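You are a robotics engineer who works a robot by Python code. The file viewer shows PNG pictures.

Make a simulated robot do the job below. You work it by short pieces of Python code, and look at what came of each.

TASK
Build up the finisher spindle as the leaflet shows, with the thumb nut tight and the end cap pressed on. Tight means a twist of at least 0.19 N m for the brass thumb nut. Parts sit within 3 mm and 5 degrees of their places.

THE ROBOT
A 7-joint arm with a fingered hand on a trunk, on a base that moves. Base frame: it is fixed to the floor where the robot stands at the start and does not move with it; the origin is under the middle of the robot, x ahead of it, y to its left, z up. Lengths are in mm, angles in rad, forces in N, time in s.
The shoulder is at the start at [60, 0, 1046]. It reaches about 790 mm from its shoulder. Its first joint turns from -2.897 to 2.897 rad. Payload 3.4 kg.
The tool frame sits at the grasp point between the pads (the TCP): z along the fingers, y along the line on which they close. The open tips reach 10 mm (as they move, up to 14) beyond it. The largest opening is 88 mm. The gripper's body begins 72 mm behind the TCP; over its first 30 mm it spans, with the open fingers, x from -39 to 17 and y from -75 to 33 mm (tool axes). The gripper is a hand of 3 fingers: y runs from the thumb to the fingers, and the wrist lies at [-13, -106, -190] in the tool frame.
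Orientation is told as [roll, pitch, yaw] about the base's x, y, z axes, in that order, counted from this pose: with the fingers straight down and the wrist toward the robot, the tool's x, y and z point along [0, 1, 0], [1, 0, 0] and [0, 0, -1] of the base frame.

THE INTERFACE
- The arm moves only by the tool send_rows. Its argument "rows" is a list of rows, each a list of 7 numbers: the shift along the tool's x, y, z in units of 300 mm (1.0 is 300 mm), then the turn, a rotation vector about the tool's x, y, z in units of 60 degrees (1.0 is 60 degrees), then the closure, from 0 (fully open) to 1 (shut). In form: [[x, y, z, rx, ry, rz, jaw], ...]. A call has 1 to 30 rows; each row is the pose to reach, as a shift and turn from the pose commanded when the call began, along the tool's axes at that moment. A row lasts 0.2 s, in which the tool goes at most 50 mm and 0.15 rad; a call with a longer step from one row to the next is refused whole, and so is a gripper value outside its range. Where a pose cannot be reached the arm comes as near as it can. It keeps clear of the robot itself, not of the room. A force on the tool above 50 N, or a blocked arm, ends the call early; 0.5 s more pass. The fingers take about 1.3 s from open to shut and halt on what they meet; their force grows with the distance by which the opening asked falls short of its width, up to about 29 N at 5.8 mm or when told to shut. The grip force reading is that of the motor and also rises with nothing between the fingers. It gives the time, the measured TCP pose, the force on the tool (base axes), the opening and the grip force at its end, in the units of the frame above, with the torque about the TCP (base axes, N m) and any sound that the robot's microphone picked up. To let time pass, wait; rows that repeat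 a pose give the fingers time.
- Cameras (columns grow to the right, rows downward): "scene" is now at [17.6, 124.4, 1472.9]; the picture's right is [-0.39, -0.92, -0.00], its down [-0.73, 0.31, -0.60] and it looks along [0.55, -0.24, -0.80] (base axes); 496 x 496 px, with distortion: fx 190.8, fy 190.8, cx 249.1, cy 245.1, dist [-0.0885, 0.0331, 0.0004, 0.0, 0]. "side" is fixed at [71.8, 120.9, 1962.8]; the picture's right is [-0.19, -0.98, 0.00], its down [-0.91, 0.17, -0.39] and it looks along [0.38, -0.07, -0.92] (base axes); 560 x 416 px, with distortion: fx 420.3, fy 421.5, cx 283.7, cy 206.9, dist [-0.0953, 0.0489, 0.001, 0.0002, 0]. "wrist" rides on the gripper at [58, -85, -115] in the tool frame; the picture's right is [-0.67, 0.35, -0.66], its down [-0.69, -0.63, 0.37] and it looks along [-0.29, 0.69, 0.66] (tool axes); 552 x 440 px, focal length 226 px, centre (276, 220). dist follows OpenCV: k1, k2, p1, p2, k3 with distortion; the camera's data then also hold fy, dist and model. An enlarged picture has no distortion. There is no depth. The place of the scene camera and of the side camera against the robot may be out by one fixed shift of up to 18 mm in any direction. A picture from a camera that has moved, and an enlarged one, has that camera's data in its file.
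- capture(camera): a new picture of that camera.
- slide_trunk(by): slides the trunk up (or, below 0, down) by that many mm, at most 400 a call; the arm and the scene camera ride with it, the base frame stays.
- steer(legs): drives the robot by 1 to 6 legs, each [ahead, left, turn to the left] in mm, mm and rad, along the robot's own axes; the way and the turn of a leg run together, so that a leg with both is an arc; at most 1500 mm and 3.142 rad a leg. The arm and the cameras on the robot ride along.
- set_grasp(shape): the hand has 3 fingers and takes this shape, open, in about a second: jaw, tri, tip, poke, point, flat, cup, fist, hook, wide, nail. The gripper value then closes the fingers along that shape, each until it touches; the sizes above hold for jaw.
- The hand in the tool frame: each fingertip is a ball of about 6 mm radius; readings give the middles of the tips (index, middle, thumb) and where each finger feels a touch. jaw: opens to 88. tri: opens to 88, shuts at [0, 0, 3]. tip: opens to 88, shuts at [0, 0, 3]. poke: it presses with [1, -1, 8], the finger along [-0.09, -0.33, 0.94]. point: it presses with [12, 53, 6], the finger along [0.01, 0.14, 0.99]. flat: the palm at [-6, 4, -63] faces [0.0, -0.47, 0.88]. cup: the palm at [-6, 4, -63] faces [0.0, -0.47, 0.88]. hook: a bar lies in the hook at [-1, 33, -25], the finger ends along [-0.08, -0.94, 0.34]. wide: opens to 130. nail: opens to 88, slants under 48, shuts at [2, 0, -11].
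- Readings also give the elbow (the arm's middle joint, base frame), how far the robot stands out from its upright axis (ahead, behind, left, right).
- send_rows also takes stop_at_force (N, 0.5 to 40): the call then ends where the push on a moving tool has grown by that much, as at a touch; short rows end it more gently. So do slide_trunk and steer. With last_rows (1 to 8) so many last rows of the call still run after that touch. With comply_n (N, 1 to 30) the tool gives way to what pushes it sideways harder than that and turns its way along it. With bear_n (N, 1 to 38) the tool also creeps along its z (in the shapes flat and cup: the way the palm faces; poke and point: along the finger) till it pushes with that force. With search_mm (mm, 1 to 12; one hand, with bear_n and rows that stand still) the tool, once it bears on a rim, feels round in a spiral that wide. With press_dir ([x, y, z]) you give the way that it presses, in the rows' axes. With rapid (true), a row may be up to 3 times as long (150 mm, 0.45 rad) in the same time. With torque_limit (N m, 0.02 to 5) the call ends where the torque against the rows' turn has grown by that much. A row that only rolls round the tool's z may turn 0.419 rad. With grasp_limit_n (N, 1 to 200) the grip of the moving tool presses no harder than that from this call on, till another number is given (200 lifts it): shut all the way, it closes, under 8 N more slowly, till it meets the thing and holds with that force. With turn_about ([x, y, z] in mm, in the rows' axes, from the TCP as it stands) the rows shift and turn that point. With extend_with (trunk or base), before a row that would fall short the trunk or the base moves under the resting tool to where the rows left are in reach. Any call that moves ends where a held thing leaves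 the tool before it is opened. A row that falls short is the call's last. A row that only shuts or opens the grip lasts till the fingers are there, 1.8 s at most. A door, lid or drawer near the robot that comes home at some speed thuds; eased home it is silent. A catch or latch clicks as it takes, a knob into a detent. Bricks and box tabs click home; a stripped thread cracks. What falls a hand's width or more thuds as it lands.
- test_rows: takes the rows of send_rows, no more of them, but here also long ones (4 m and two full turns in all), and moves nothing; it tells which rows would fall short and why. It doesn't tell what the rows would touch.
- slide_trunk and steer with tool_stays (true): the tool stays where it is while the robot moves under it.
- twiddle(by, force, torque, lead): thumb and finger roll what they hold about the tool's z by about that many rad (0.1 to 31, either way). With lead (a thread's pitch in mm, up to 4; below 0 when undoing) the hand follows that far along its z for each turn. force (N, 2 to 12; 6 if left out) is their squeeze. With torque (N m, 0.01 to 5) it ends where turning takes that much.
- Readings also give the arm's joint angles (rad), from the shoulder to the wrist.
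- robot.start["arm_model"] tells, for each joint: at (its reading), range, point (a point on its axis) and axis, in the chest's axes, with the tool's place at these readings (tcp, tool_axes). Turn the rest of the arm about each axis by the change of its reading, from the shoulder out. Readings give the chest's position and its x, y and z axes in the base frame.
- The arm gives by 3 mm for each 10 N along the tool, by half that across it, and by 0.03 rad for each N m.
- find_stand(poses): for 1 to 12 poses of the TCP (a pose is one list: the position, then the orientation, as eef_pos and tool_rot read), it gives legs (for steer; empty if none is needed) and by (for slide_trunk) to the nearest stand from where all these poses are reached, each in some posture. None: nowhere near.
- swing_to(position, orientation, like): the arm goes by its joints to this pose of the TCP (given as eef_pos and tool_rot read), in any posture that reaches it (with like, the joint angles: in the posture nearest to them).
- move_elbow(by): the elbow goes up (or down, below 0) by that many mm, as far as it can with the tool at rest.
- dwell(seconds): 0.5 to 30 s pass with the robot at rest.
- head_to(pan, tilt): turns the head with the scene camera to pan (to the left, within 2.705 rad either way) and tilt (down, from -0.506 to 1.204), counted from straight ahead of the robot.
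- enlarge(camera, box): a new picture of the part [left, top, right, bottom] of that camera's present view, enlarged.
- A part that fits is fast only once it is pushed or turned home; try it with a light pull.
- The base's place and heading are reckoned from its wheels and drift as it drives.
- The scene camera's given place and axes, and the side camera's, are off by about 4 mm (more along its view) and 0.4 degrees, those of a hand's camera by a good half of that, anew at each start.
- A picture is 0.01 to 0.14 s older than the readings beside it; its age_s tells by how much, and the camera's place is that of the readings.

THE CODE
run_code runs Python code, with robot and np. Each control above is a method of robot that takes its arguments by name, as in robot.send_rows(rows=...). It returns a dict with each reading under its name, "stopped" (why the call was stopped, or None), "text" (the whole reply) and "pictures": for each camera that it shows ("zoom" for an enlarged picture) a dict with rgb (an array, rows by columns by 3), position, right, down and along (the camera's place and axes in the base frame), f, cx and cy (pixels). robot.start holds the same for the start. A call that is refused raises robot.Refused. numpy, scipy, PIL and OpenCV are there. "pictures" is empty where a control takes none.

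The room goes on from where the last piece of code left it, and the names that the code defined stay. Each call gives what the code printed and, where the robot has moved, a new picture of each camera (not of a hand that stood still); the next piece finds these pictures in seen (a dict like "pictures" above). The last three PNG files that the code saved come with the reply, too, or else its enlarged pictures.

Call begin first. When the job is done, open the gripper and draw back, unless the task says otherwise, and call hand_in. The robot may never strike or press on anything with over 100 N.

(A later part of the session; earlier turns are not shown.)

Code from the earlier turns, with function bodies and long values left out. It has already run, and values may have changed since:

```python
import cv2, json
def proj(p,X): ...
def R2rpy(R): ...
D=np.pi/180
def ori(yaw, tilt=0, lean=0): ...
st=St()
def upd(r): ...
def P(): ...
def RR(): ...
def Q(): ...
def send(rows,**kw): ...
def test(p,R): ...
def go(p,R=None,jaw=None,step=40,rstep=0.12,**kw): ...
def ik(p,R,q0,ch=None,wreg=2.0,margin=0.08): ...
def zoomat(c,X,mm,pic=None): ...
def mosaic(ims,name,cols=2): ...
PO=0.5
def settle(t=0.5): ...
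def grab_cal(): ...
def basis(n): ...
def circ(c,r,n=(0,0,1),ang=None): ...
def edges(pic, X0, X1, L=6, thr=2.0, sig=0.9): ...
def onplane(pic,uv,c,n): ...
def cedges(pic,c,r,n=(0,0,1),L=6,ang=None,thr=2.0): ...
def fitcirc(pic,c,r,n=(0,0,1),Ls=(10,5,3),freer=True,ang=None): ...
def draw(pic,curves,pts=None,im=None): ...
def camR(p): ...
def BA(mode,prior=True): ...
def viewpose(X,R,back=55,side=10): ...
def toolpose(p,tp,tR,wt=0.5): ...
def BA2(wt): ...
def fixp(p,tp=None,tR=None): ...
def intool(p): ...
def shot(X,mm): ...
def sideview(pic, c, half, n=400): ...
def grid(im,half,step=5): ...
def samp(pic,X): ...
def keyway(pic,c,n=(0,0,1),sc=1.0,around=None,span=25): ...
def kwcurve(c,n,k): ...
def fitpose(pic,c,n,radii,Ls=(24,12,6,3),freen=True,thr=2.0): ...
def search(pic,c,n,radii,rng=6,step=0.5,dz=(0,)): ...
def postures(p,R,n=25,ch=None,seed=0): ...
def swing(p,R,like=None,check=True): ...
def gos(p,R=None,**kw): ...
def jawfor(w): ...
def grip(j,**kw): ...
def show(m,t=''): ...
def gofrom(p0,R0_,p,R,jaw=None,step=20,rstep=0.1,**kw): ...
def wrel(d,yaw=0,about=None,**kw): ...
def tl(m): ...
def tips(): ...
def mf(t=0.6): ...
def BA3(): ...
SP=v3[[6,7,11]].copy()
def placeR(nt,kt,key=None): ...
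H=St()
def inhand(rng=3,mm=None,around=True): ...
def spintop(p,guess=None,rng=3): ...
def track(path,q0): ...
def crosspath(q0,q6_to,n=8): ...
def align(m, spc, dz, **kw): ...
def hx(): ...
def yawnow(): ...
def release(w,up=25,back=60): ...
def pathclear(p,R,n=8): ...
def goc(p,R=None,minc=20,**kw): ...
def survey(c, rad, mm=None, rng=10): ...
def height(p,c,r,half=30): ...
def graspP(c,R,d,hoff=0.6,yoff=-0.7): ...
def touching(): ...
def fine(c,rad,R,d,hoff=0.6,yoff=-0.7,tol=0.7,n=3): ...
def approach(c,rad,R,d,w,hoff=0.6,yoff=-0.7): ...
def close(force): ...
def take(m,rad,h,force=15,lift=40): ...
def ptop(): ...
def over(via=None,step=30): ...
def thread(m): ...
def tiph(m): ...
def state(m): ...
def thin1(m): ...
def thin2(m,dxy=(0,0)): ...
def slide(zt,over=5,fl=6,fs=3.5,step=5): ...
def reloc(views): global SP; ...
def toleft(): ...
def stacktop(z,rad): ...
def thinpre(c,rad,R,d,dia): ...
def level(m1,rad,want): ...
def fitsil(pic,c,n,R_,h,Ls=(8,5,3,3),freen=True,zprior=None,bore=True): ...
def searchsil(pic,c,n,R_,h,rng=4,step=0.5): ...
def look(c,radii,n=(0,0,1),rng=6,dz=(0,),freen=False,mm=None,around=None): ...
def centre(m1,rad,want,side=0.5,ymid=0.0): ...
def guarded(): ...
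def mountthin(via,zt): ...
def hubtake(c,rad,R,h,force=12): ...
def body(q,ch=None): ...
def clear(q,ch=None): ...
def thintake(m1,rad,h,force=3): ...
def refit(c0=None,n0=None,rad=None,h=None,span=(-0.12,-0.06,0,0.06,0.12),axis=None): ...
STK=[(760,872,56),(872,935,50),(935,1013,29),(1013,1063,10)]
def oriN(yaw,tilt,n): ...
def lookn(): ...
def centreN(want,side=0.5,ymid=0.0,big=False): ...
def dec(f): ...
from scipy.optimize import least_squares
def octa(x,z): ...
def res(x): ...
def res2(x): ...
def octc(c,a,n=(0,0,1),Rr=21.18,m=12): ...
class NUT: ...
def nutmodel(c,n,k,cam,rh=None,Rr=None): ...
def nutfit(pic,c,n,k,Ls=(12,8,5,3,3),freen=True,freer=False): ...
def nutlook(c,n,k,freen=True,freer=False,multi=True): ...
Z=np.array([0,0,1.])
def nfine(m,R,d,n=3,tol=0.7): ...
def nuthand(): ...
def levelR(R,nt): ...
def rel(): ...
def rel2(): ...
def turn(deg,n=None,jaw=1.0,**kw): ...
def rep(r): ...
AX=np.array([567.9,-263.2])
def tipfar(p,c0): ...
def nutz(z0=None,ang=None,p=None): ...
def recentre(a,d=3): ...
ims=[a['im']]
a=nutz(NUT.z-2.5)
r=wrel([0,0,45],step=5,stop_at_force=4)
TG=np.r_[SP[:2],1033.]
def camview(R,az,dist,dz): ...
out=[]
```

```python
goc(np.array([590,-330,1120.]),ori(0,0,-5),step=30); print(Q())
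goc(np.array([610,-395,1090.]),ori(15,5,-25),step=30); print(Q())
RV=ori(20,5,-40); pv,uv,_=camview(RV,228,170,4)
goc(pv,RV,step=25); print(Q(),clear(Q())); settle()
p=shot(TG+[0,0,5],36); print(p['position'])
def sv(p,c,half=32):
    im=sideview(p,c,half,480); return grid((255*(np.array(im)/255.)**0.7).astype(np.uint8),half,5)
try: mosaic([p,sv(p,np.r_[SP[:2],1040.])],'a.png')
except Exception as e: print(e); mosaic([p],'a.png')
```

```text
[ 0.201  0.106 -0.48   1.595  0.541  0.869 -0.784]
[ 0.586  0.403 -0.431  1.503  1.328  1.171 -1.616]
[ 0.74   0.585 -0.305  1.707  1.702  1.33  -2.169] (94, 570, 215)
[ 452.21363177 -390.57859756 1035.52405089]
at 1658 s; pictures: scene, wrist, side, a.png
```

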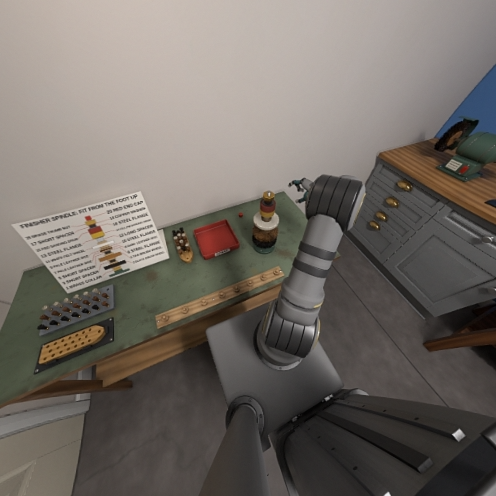

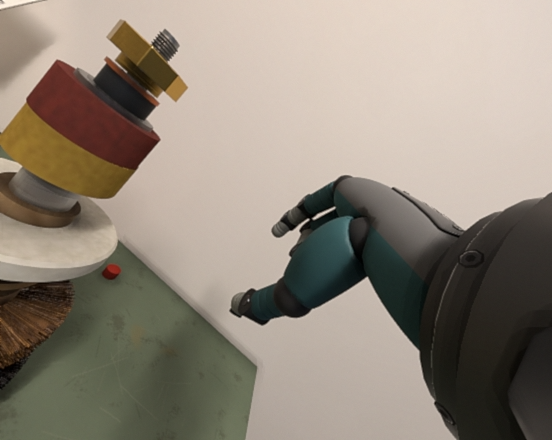

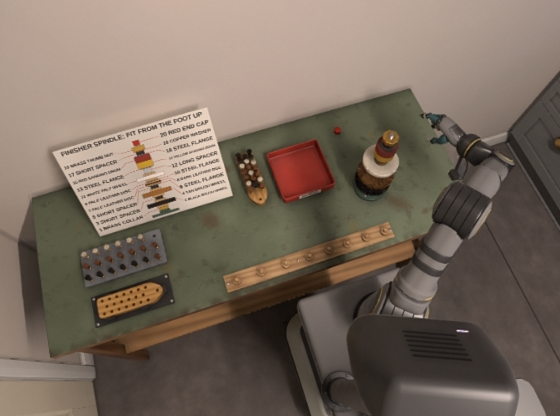

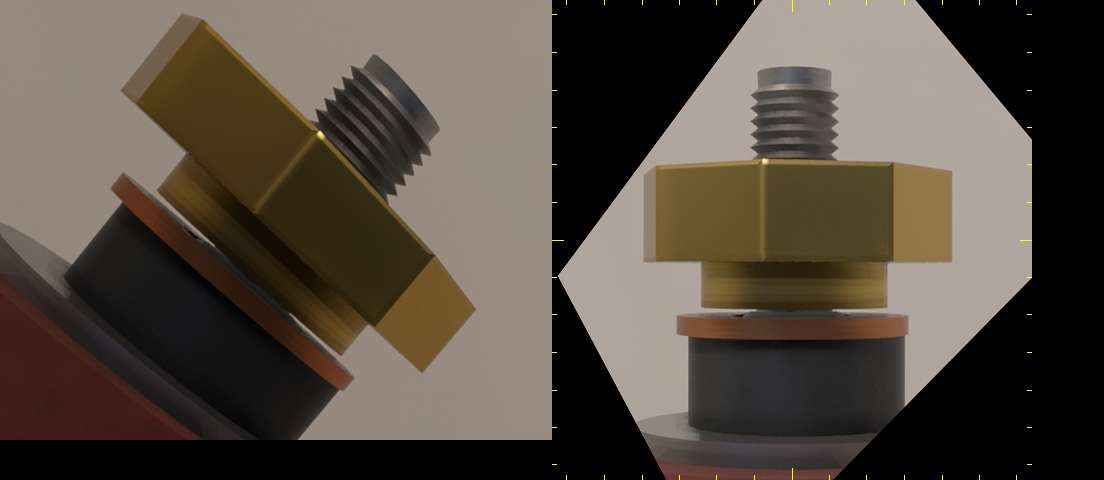

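```python
STK[:]=[(760, 872, 56), (872, 935, 50), (935, 1016, 29), (1016,1036,16),(1036,1050,22), (1050, 1063, 7)]
goc(np.array([610,-395,1095.]),ori(25,5,-20),step=30)
goc(np.array([585,-310,1110.]),ori(50,0,0),step=30); print(Q())
goc(np.r_[AX,1075],ori(60,0),step=20,jaw=jawfor(54),minc=5); print(Q())
r=go(np.r_[AX,1052],ori(60,0),step=4,stop_at_force=3); print(r['stopped']); settle()
a=nutz(1049); e=np.r_[a['axis'][:2],a['z']-3]-a['p']['tp']; print(e)
r=wrel(e,step=2,stop_at_force=3); settle(); a=nutz(1049); print(np.r_[a['axis'][:2],a['z']-3]-a['p']['tp'],np.degrees(R2rpy(RR())))
mosaic([a['im']],'a.png')
```

```text
[ 0.417  0.45  -0.41   1.159  0.82   1.552 -1.562]
[ 0.302  0.363 -0.412  1.4    0.794  1.491 -1.73 ]
None
axis [-2.04 -0.12] 30.4 nut top z 1049.3 ang 35.0 score 4.48
[-0.98806673  0.85378448 -6.3702544 ]
axis [-0.72  0.24] 52.3 nut top z 1049.1 ang 38.0 score 4.94
[ 0.84435489  0.43113635 -0.68650483] [ 0.         -0.34377468 59.93138537]
at 1666 s; pictures: scene, wrist, side, a.png
```

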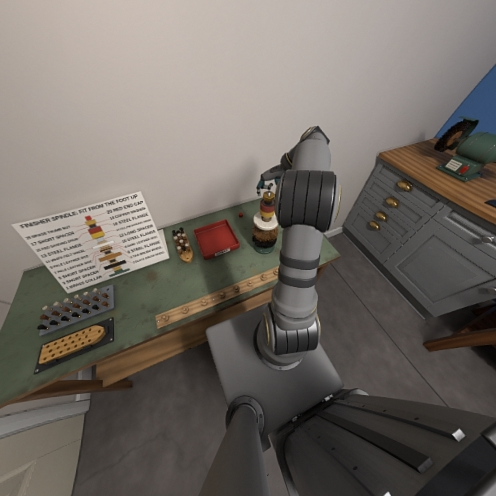

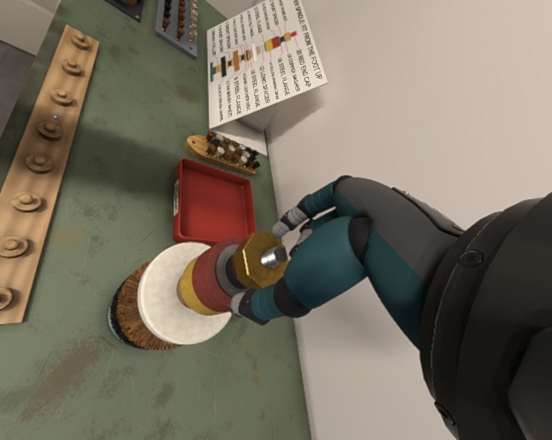

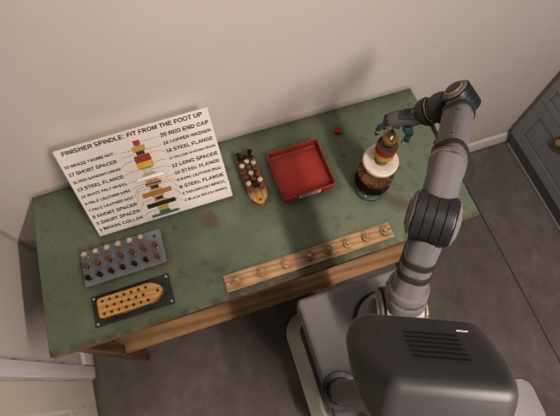

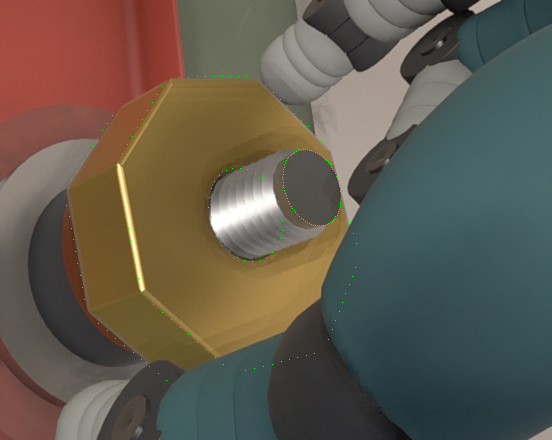

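```python
r=wrel([0.8,0.4,-0.6],step=1.2); settle()
def mt(n=8):
    T=[];F=[]
    for i in range(n):
        r=robot.dwell(seconds=0.5); upd(r); T.append(r['torque']); F.append(r['contact_force'])
    return np.mean(F,0).round(2),np.mean(T,0).round(3)
print('free',mt())
close(14); print(mt(),tips())
a=nutz(1049)
for i in range(3):
    r=turn(10,n=6,torque_limit=0.2); rep(r); print('   ',mt(5),st.r.get('touch')); a=nutz(1049)
    if r['stopped']: break
mosaic([a['im']],'a.png')
```

```text
free (array([ 0.01, -0.  ,  0.35]), array([-0.01 ,  0.001,  0.004]))
grip [0.7  0.11 0.1 ] 32.3 13.4 [[0.1, 19.1, 3.1], None, [-0.2, -18.5, 1.4]]
(array([ 0.79,  0.03, -0.05]), array([ 0.019, -0.003, -0.015])) [[ -0.8  22.3   2.5]
 [ -7.3  -1.3 -49. ]
 [ -0.1 -23.7   1.9]]
axis [0.06 1.14] 47.2 nut top z 1048.9 ang 38.0 score 4.86
[ 567.6 -262.4 1046. ] [ 0.  -0.2 51.4] F [-0.1, 0.2, 0.3] T [0.02, 0.0, 0.2] w 32.0 g 14.2 ['stopped in row 6: the torque grew by the amount asked; the commanded pose is now the measured one']
    (array([0.5 , 0.02, 0.36]), array([ 0.024, -0.018,  0.3  ])) [[0.8, 19.1, 2.8], None, [-0.3, -20.1, 1.9]]
axis [-0.9   0.12] 54.4 nut top z 1049.1 ang 37.5 score 4.04
at 1682 s; pictures: scene, wrist, side, a.png
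```

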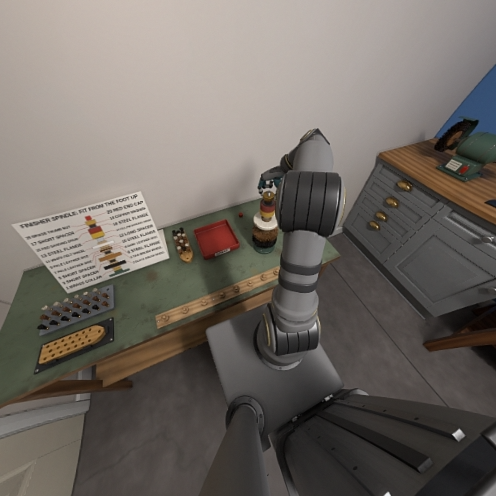

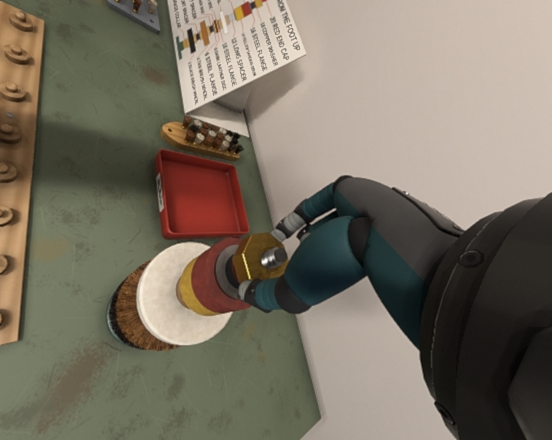

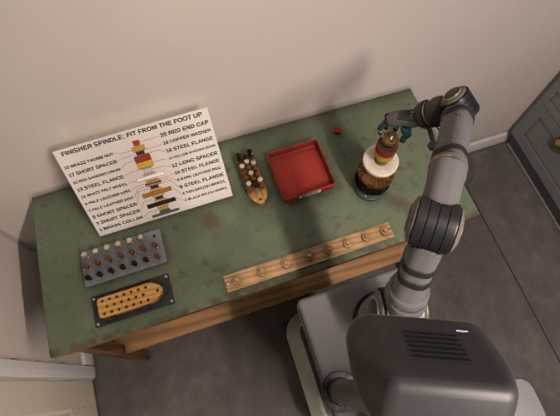

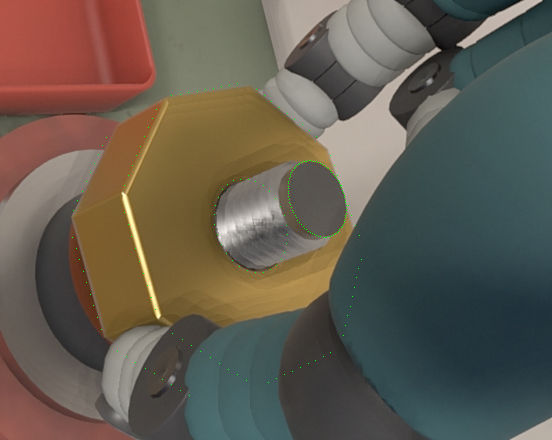

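```python
print(mt(8),st.r.get('touch'),st.r.get('sound')); rep(st.r)
a=nutz(1049); ims=[a['im']]
grip(jawfor(54)); settle(); rep(st.r); print(mt(4))
a=nutz(1049); ims.append(a['im'])
mosaic(ims,'a.png')
```

```text
(array([0.12, 0.1 , 0.24]), array([0.004, 0.005, 0.318])) [[-1.4, 19.5, 3.0], None, [1.2, -20.4, 3.1]] None
[ 567.3 -261.9 1045.9] [ 0.  -0.3 51.6] F [-0.4, 0.7, 0.2] T [-0.02, 0.03, 0.32] w 31.6 g 13.7 ['mean force: [-0.07, 0.66, 0.02]']
axis [-0.9   0.12] 53.3 nut top z 1049.2 ang 36.0 score 4.09
[ 567.4 -262.2 1045.8] [ 0.1 -0.1 51.1] F [0.3, 0.2, 0.6] T [0.05, 0.0, 0.01] w 56.6 g 0.0 ['mean force: [-0.05, 0.04, 0.14]']
(array([0.1 , 0.28, 0.05]), array([ 0.008,  0.01 , -0.02 ]))
axis [-0.54  0.66] 69.8 nut top z 1049.0 ang 34.0 score 4.83
at 1690 s; pictures: scene, wrist, side, a.png
```

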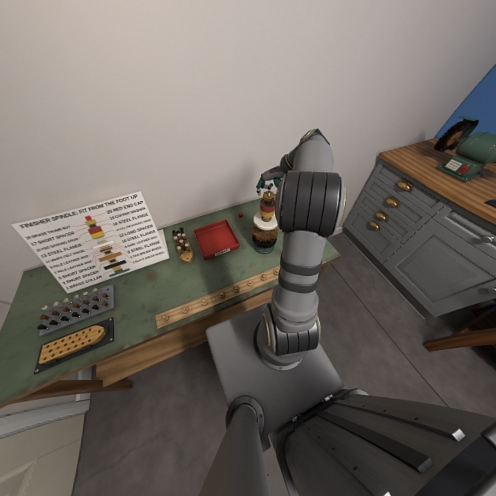

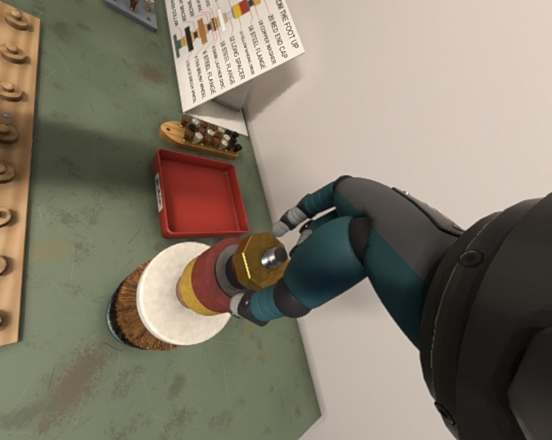

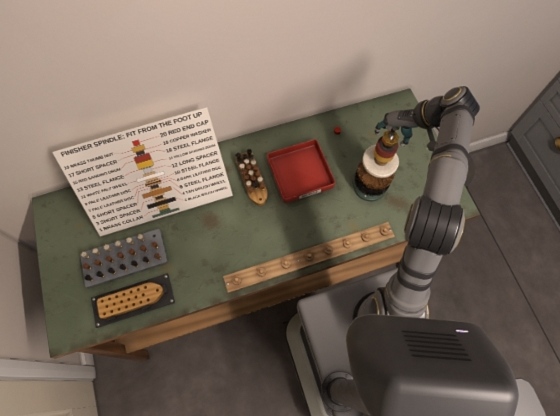

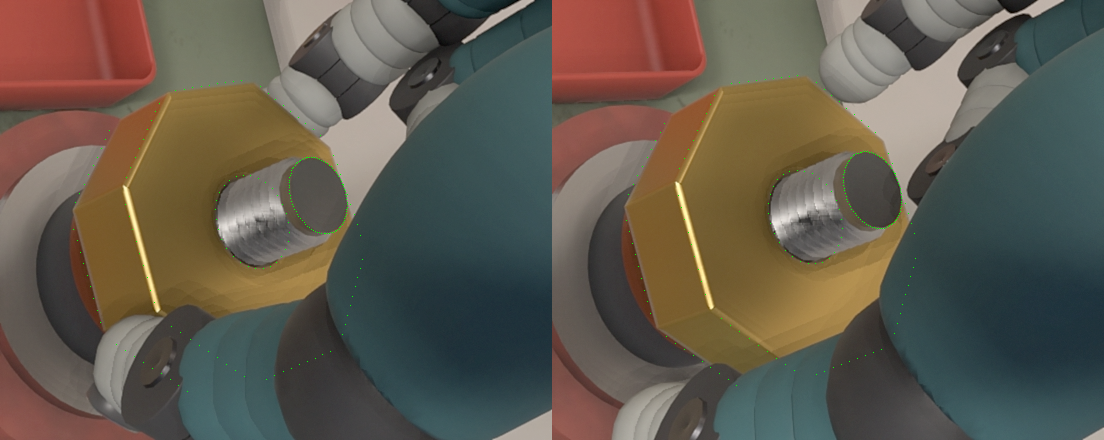

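```python
r=wrel([0,0,45],step=5,stop_at_force=4); assert not r['stopped']
goc(np.array([590,-230,1115.]),ori(10,0),step=25,jaw=jawfor(34)); print(Q())
for p,R in [((620,-160,1100),ori(-20,0)),((690,-120,1000),ori(-35,0)),((760,-150,880),ori(-45,0))]:
    goc(np.array(p,float),R,step=30); print(Q(),clear(Q()))
cC=np.array([783,-205,774.])
print(test(cC,ori(-50,0)).split('fingertips')[0],pathclear(cC+[0,0,20],ori(-50,0)))
goc(cC+[-5,8,40],ori(-50,0),step=20,minc=15); print(Q(),clear(Q())); settle()
pc1=shot(cC,26)
mosaic([pc1],'a.png')
```

```text
[ 0.033  0.026 -0.393  1.665  0.384  0.897 -0.642]
[-0.176  0.087 -0.258  1.644 -0.278  0.829  0.511] (110, 366, 224)
[-0.288  0.489 -0.295  1.447 -0.424  0.792  1.011] (129, 242, 224)
[-0.185  0.984 -0.318  1.037 -0.356  0.784  1.161] (107, 222, 131)
every row is in reach
 [ 53 228  44]
[-0.075  1.239 -0.323  0.789 -0.325  0.791  1.19 ] (64, 264, 63)
at 1702 s; pictures: scene, wrist, side, a.png
```

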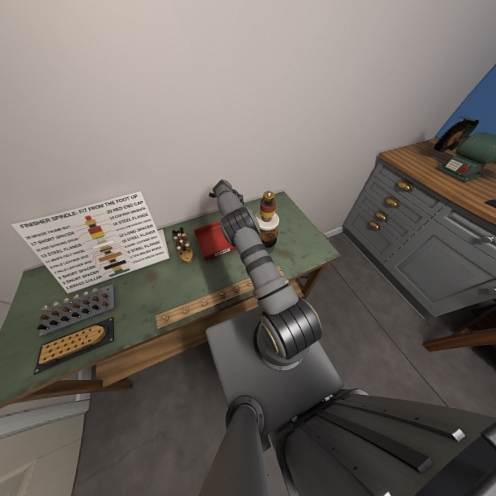

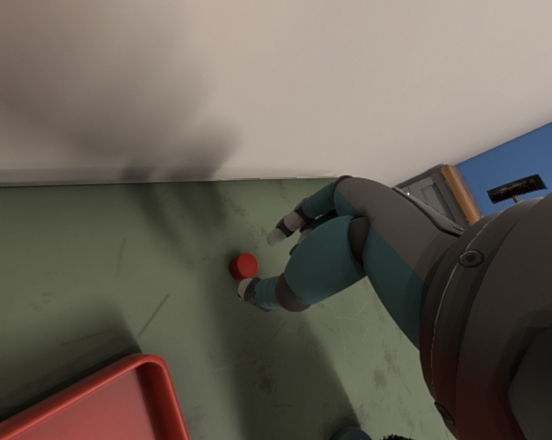

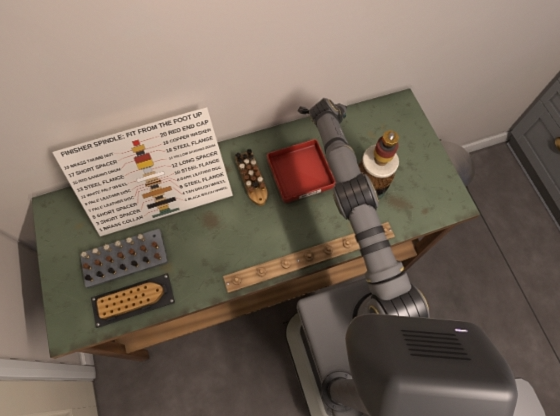

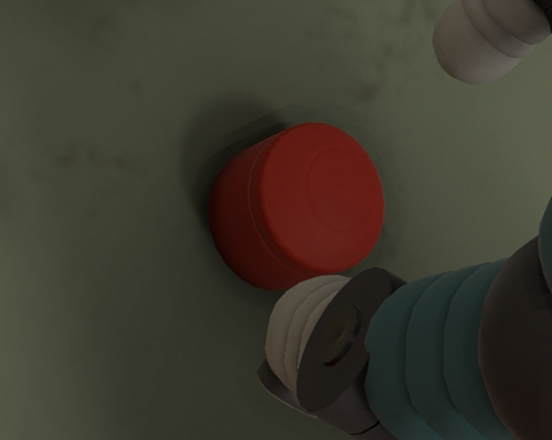

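```python
from scipy.spatial import ConvexHull
def redpts(p,c):
    im=cv2.GaussianBlur(p['rgb'].astype(np.float32),(0,0),0.8)
    ratio=(im[...,0]+3)/(im[...,1]+3); mask=((ratio>1.9)&(im[...,0]>14)).astype(np.uint8)
    nlab,lb=cv2.connectedComponents(mask); u=proj(p,np.array([c]))[0]
    l=lb[int(u[1]),int(u[0])]; mk=(lb==l).astype(np.uint8)
    cs,_=cv2.findContours(mk,cv2.RETR_EXTERNAL,cv2.CHAIN_APPROX_NONE)
    return max(cs,key=len)[::3,0,:].astype(float)+PO
def cylX(c,n,R_,h,rr=0.8):
    return np.concatenate([circ(c,R_-rr,n),circ(c-n*rr*0.3,R_-rr*0.3,n),circ(c-n*rr,R_,n),circ(c-n*h,R_,n)])
def hulld(p,X,U):
    u=proj(p,X); eq=ConvexHull(u).equations
    return (U@eq[:,:2].T+eq[:,2]).max(1)
def capdraw(p,c,n,R_,h,U=None):
    q=dict(p); q['rgb']=(255*(p['rgb']/255.)**0.7).astype(np.uint8)
    return draw(q,[circ(c,R_-0.8,n),circ(c-n*h,R_,n)],pts=U)
U=redpts(pc1,cC+[2,-2,-2])
f=lambda x: hulld(pc1,cylX(np.array([x[0],x[1],759.7+x[3]]),Z,x[2],x[3]),U)+0.5
x=np.array([786,-207,10,14.])
for fs in (10,3,1): x=least_squares(f,x,loss='cauchy',f_scale=fs).x
print(x,(np.abs(f(x))<1.2).mean())
mosaic([capdraw(pc1,np.array([x[0],x[1],759.7+x[3]]),Z,x[2],x[3],U)],'a.png')
```

```text
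[ 783.73463347 -213.80828435   10.91676901   14.32121852] 0.9192546583850931
at 1702 s; pictures: a.png
```

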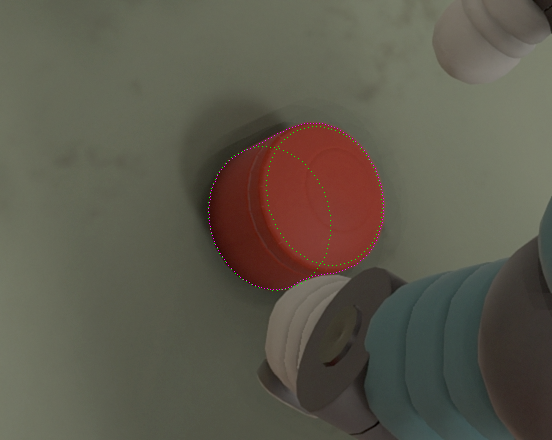

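```python
class CAP: R=10.95; h=14.1
def caplook(c,n=Z,freen=False):
    c=np.array(c,float); n=np.array(n,float)
    p=shot(c-n*5,24); U=redpts(p,c); e1,e2=basis(n)
    def g(x):
        nn=n+x[3]*e1+x[4]*e2; nn/=np.linalg.norm(nn); return c+x[:3],nn
    def f(x):
        cc,nn=g(x); return np.r_[hulld(p,cylX(cc,nn,CAP.R,CAP.h),U)+0.5,x[3:]*(8 if freen else 5000),x[:3]*0.1]
    x=np.zeros(5)
    for fs in (6,2,0.8): x=least_squares(f,x,loss='cauchy',f_scale=fs,x_scale=[1,1,1,.05,.05]).x
    cc,nn=g(x); fr=(np.abs(f(x)[:-5])<1.2).mean()
    return dict(c=cc,n=nn,k=basis(nn)[0],ang=0,fr=fr,ks=0,p=p,im=capdraw(p,cc,nn,CAP.R,CAP.h,U))
cC=np.array([783.7,-213.8,774.0]); R=ori(-50,0)
goc(cC+[0,0,16],R,step=10,minc=15); settle(); m=caplook(cC); show(m); state(m)
for i in range(3):
    e=graspP(m['c'],R,2.0,0,0)-m['p']['tp']; print('err',e.round(2))
    if np.linalg.norm(e)<0.7: break
    r=wrel(e,step=3,stop_at_force=3); assert not r['stopped']; settle(); m=caplook(m['c']); show(m); state(m)
print(Q(),clear(Q())); m0=m
mosaic([m['im']],'a.png')
```

```text
c [ 783.28 -213.62  773.06] n [0. 0. 1.] key 0 fit 0.78 0
33.2 0.1 None [[-0.7, 22.5, 3.1], [0.0, -23.2, 3.4]]
    tips above top [13.4 12.9]  side [-1.3 -0.6]  y [ 22.9 -22.8]
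err [  0.25   0.7  -18.4 ]
 c [ 783.31 -212.9   773.21] n [ 0. -0.  1.] key 0 fit 0.87 0
33.2 0.0 None [[-0.7, 22.5, 3.1], [0.0, -23.2, 3.4]]
    tips above top [-5.1 -5.6]  side [-0.9 -0.2]  y [ 22.9 -22.8]
err [-0.05  0.44  0.09]
[-0.028  1.372 -0.326  0.686 -0.319  0.747  1.208] (45, 276, 20)
at 1706 s; pictures: scene, wrist, side, a.png
```

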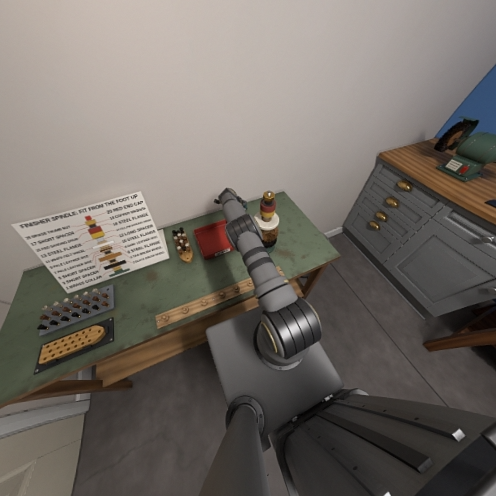

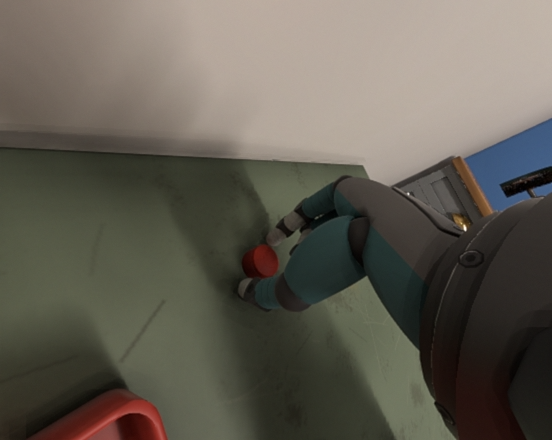

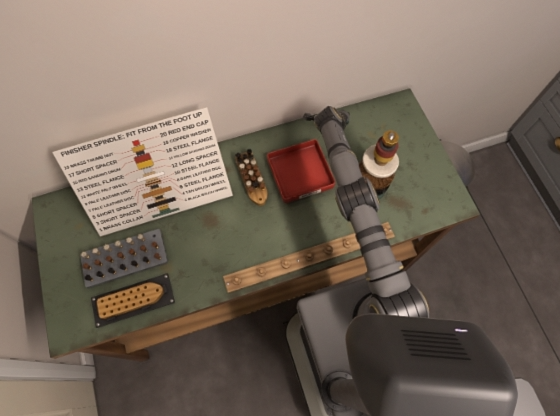

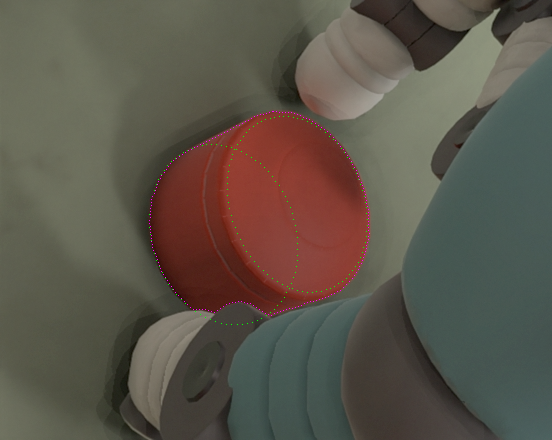

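```python
def caphand(freen=True):
    Rr=RR(); m=caplook(P()+Rr@H.ct,Rr@H.nt,freen); H.ct,H.nt,H.kt=tl(m); show(m); print('   hand',H.ct.round(2),H.nt.round(3)); return m
H.ct,H.nt,H.kt=tl(m0); H.h=14.1
send([[0,0,0,0,0,0,jawfor(w)] for w in np.linspace(30,20,8)],grasp_limit_n=3); settle()
close(7); m=caphand(); state(m); ims=[m['im']]
r=wrel([0,0,10],step=2); print(mf(1.5)); m=caphand(); state(m); ims.append(m['im'])
mosaic(ims,'a.png')
```

```text
grip [ 0.15 -0.11 -0.18] 14.4 7.5 [[1.0, 10.9, 3.2], None, [0.0, -9.8, 1.9]]
 c [ 784.7  -213.9   774.13] n [ 0.029 -0.033  0.999] key 0 fit 0.66 0
   hand [ 0.65  1.34 -3.  ] [ 0.008  0.047 -0.999]
14.4 7.5 [[1.0, 10.9, 3.2], None, [0.0, -9.8, 1.9]] [[1.2, 14.1, 4.1], [-0.1, -13.7, 3.6]]
    tips above top [-6.5 -7.3]  side [ 0.6 -0.7]  y [ 12.8 -15. ]
[-0.15 -0.14 -0.04]
 c [ 784.97 -214.76  783.81] n [ 0.019 -0.028  0.999] key 0 fit 0.66 0
   hand [ 0.5   1.49 -2.67] [ 0.004  0.037 -0.999]
13.9 6.9 [[0.0, 10.3, 3.4], None, [0.9, -10.6, 1.6]] [[0.1, 14.1, 4.4], [0.9, -13.9, 3.5]]
    tips above top [-6.6 -6.7]  side [-0.4  0.4]  y [ 12.6 -15.4]
at 1712 s; pictures: scene, wrist, side, a.png
```

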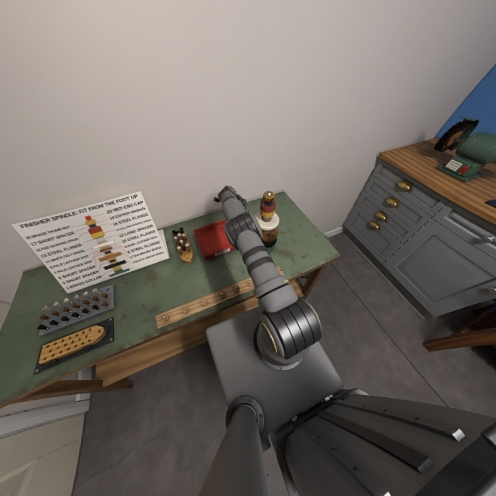

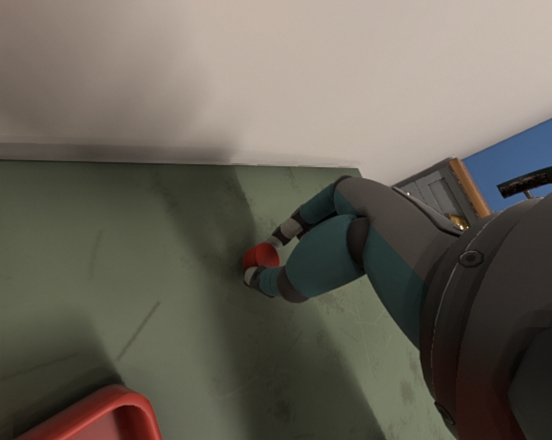

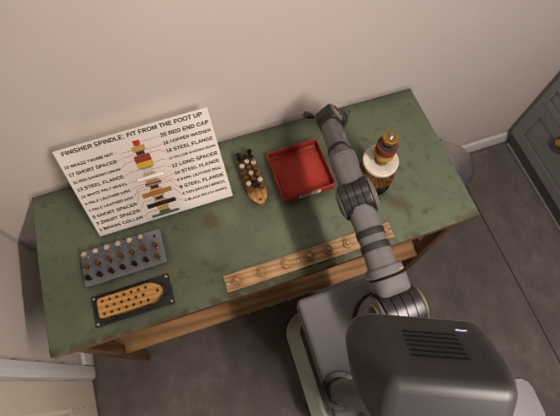

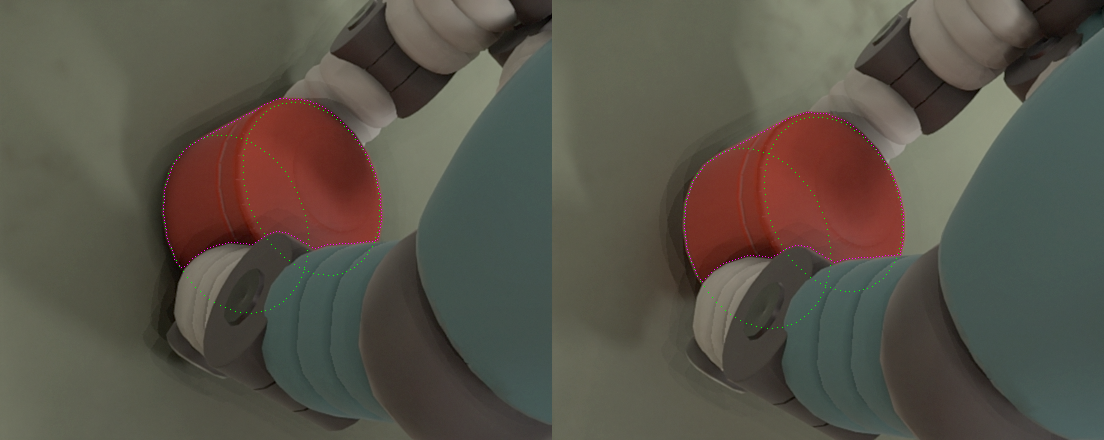

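```python
for p,R in [((770,-175,850),ori(-48,0)),((700,-130,980),ori(-35,0)),((625,-165,1100),ori(-20,0)),((590,-240,1115),ori(-10,0))]:
    goc(np.array(p,float),R,step=25,rstep=0.07); print(Q(),clear(Q()),st.r['width'])
settle(); m=caphand(); ims=[m['im']]
R=levelR(ori(-5,0),H.nt)
goc(np.r_[AX,SP[2]+14+24]-R@H.ct,R,step=12); settle()
m=caphand(); ims.append(m['im'])
p=shot(SP,22); c2,s=tipfar(p,SP); print(c2-SP,s, 'bottom-axis',(m['c']-m['n']*CAP.h-c2).round(2))
ims.append(draw(p,[circ(c2,4.98)]))
mosaic(ims,'a.png')
```

```text
[-0.134  1.105 -0.332  0.925 -0.328  0.782  1.182] (84, 245, 98) 13.8
[-0.286  0.545 -0.325  1.436 -0.401  0.742  1.011] (120, 238, 222) 13.8
[-0.161  0.096 -0.257  1.63  -0.265  0.826  0.489] (107, 367, 223) 13.8
[-0.002 -0.005 -0.353  1.695  0.051  0.81  -0.087] (69, 462, 223) 13.8
 c [ 592.97 -241.83 1119.08] n [ 0.048 -0.004  0.999] key 0 fit 0.67 0
   hand [ 0.33  1.55 -2.87] [ 0.002  0.046 -0.999]
 c [ 567.66 -263.74 1099.26] n [ 0.    -0.004  1.   ] key 0 fit 0.66 0
   hand [ 0.35  1.57 -2.81] [ 0.004  0.041 -0.999]
[-0.06  0.3   0.  ] 34.62313 bottom-axis [-0.39 -0.58 22.85]
at 1721 s; pictures: scene, wrist, side, a.png
```

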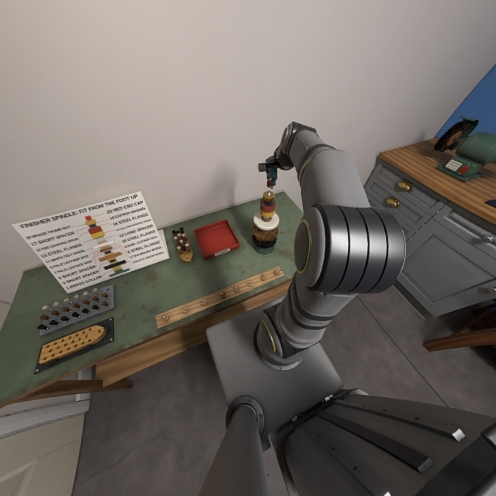

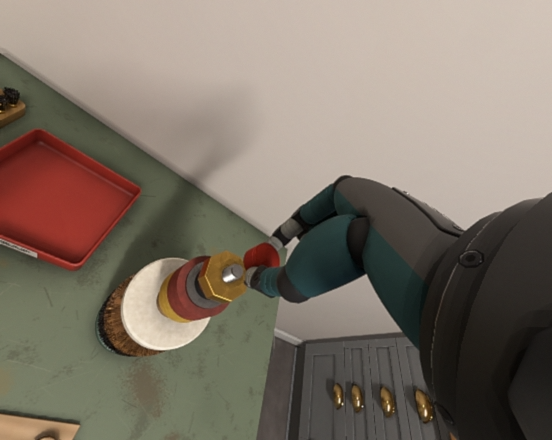

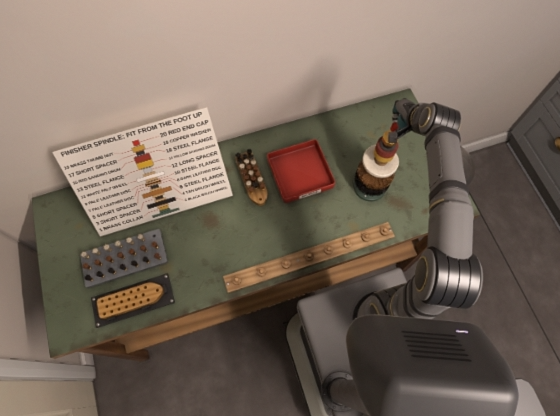

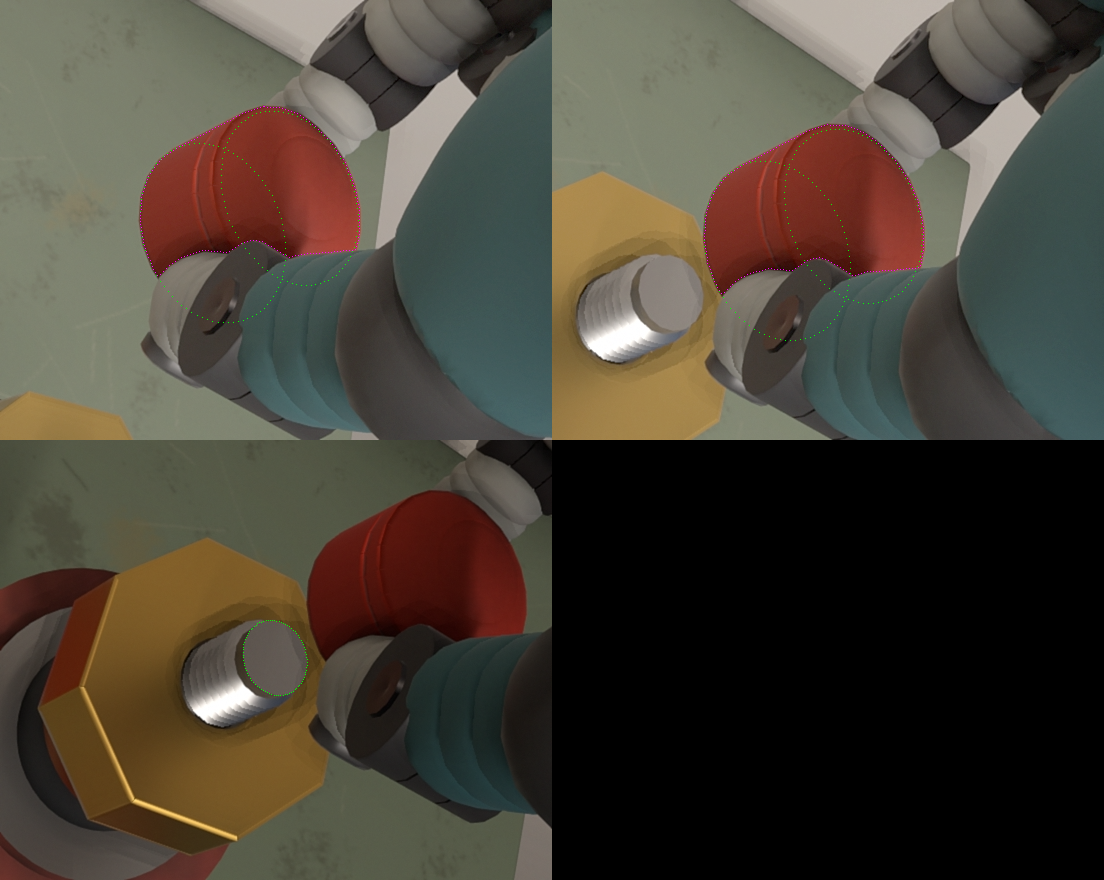

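```python
axis=c2.copy()
r=wrel([0.39,0.58,-18.5],step=3,stop_at_force=3); print(r['stopped'],mf())
m=caphand(); ims=[m['im']]; e=m['c']-m['n']*CAP.h-np.r_[AX+[0.1,0],SP[2]]; print('bottom-axis',e.round(2))
mn=nutlook(np.r_[AX,1049.1],Z,np.array([np.cos(34*D),np.sin(34*D),0]),freen=False); show(mn)
d=mn['c']-mn['p']['position']; cz=mn['c']+d*(1049.1-mn['c'][2])/d[2]; print('nut axis',cz.round(2),'bottom-nutaxis',(m['c']-m['n']*CAP.h-cz).round(2))
ims.append(mn['im'])
mosaic(ims,'a.png')
```

```text
None [ 0.08 -0.4   0.15]
 c [ 567.24 -262.06 1081.63] n [-0.014 -0.009  1.   ] key 0 fit 0.66 0
   hand [ 0.19  0.38 -3.37] [-0.002  0.027 -1.   ]
bottom-axis [-0.56  1.28  5.23]
 c [ 569.39 -262.97 1047.55] n [-0. -0.  1.] key 34.0 fit 0.62 6.4
nut axis [ 568.43 -262.27 1049.1 ] bottom-nutaxis [-0.99  0.34 18.44]
at 1724 s; pictures: scene, wrist, side, a.png
```

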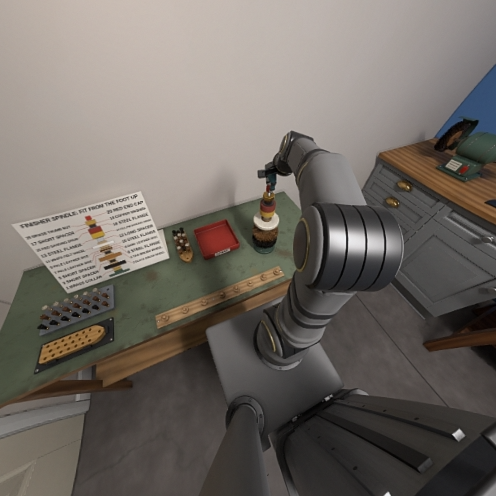

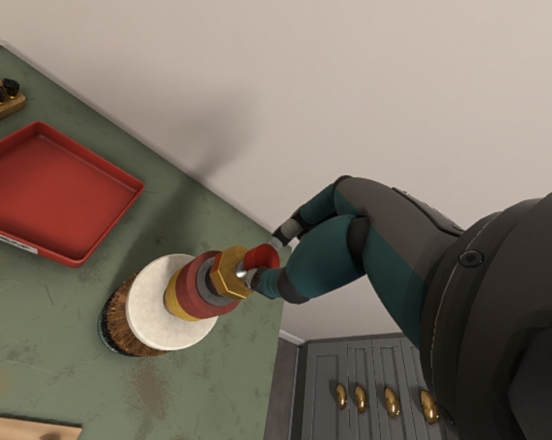

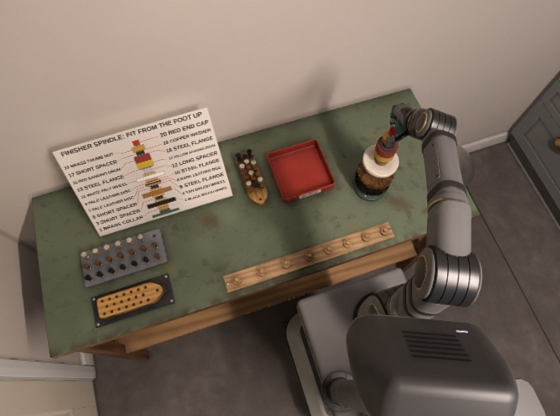

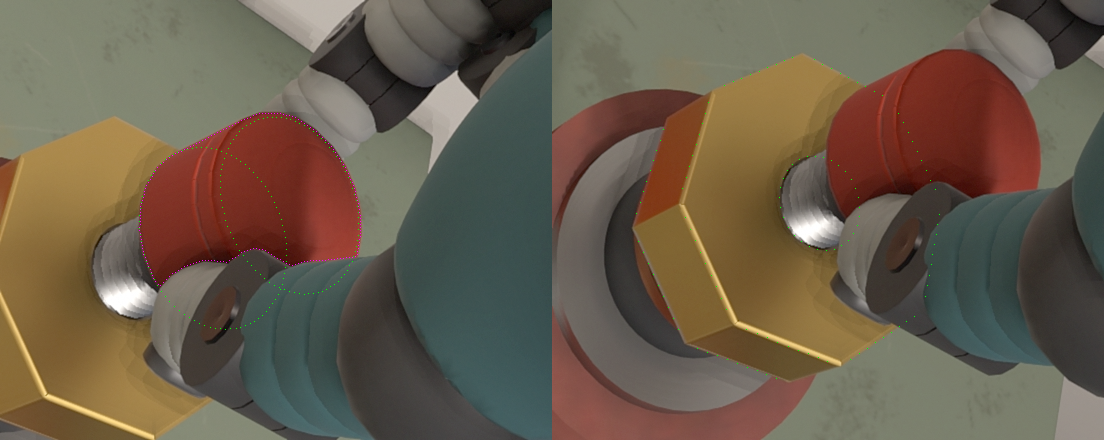

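```python
r=wrel([0.6,-0.4,-2],step=1.2); settle()
r=wrel([0,0,-14],step=0.6,stop_at_force=3); rep(r); print(mf(),st.r.get('touch'))
m=caphand(); print('cap top',m['c'][2],'bottom-tip',m['c'][2]-CAP.h-SP[2])
mosaic([m['im'],zoomat('side',SP,35)],'a.png')
```

```text
[ 568.8 -263.9 1063.3] [ 0.5 -2.3 -4.9] F [-0.4, 0.0, -0.2] T [0.01, -0.01, 0.02] w 14.9 g 7.2 []
[ 0.11 -0.07 -0.17] [[-1.1, 9.9, 2.7], None, [1.1, -10.0, 2.3]]
 c [ 568.25 -263.37 1065.85] n [-0.009 -0.008  1.   ] key 0 fit 0.6 0
   hand [ 0.88  0.62 -3.39] [ 0.     0.032 -0.999]
cap top 1065.8536867217379 bottom-tip -10.553193821931245
at 1731 s; pictures: scene, wrist, side, a.png
```

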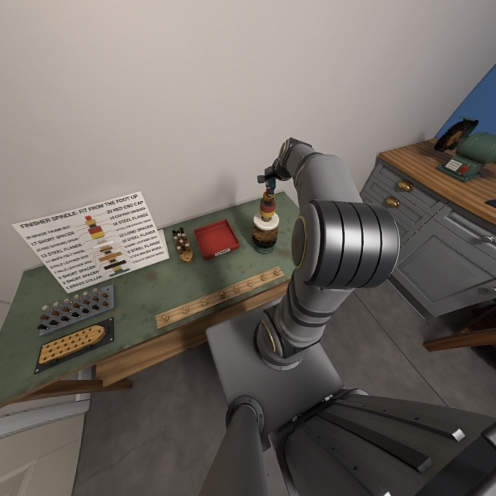

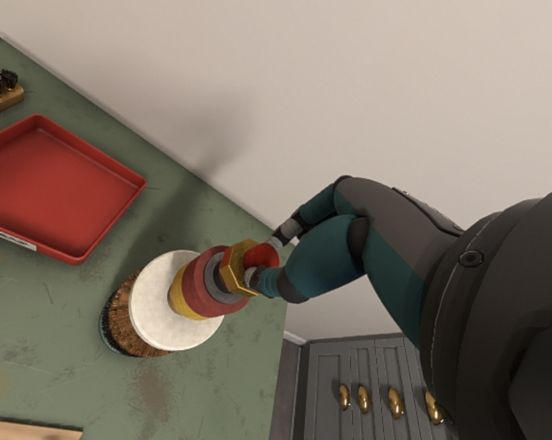

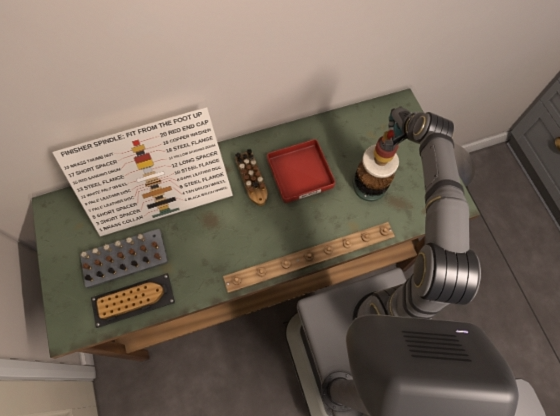

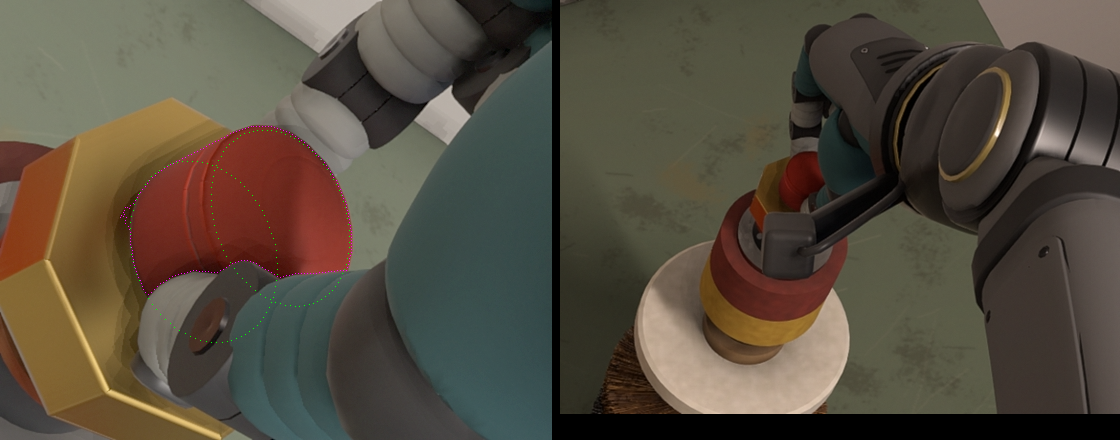

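```python
r=wrel([0,0,-4],step=0.4,stop_at_force=3); rep(r); print(mf(),st.r.get('touch'))
m=caphand(); print('cap top',m['c'][2],'bottom-tip',m['c'][2]-CAP.h-SP[2])
mosaic([m['im']],'a.png')
```

```text
stopped: stopped in row 6: the force on the tool changed by as much as was asked; the commanded pose now lies on the row's line, as far along as the tool got
[ 568.4 -263.8 1063. ] [ 0.5 -2.3 -4.9] F [-1.0, -0.8, 1.5] T [0.02, 0.01, -0.01] w 15.0 g 6.9 ["stopped in row 6: the force on the tool changed by as much as was asked; the commanded pose now lies on the row's line, as far along as the tool got"]
[ 0.01 -0.34  1.23] [[0.4, 9.7, 2.6], None, [-0.4, -10.0, 1.8]]
 c [ 568.02 -263.12 1065.82] n [ 0.001 -0.006  1.   ] key 0 fit 0.6 0
   hand [ 0.89  0.8  -3.75] [ 0.002  0.041 -0.999]
cap top 1065.8211958341014 bottom-tip -10.585684709567659
at 1733 s; pictures: scene, wrist, side, a.png
```

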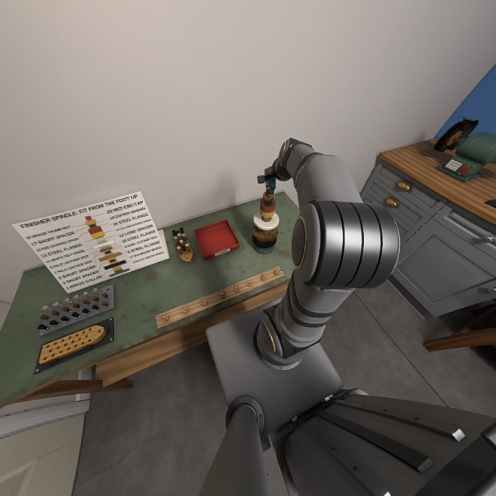

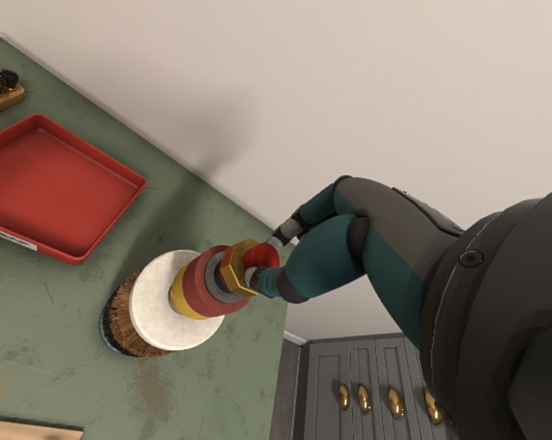

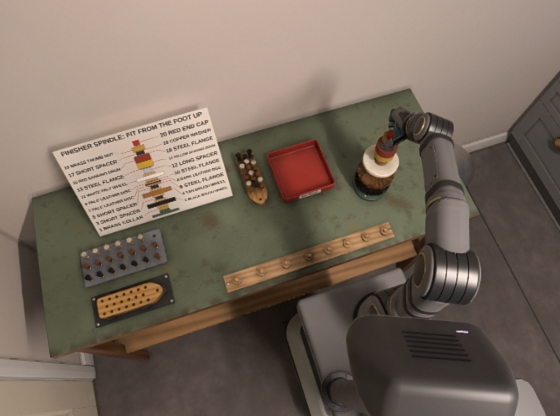

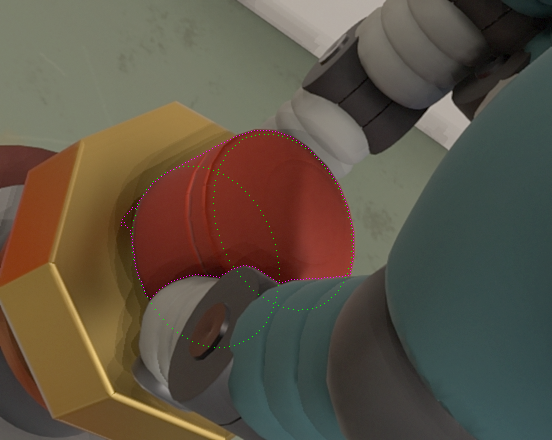

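```python
send([[0,0,0,0,0,0,jawfor(w)] for w in (22,26,30,36,36)]); settle(); rep(st.r)
r=wrel([0,0,40],step=5,stop_at_force=3); assert not r['stopped']
STK[:]=[(760, 872, 56), (872, 935, 50), (935, 1016, 29), (1016,1036,16),(1036,1050,22), (1050, 1067, 11)]
def sidelook():
    goc(np.array([590,-330,1120.]),ori(0,0,-5),step=30)
    goc(np.array([610,-395,1100.]),ori(15,5,-25),step=30)
    pv,uv,_=camview(RV,228,170,17); goc(pv,RV,step=25); settle()
    p=shot(np.r_[SP[:2],1046.],34); return p,sv(p,np.r_[SP[:2],1046.],28)
pA,imA=sidelook(); print(pA['position'])
mosaic([imA],'a.png')
```

```text
[ 567.3 -263.3 1061.4] [ 0.5 -2.3 -4.9] F [0.2, 1.7, -0.3] T [0.02, 0.02, -0.03] w 33.3 g 0.0 ['mean force: [0.22, -0.41, 0.09]']
[ 449.42381493 -391.07850298 1047.68829167]
at 1743 s; pictures: scene, wrist, side, a.png
```

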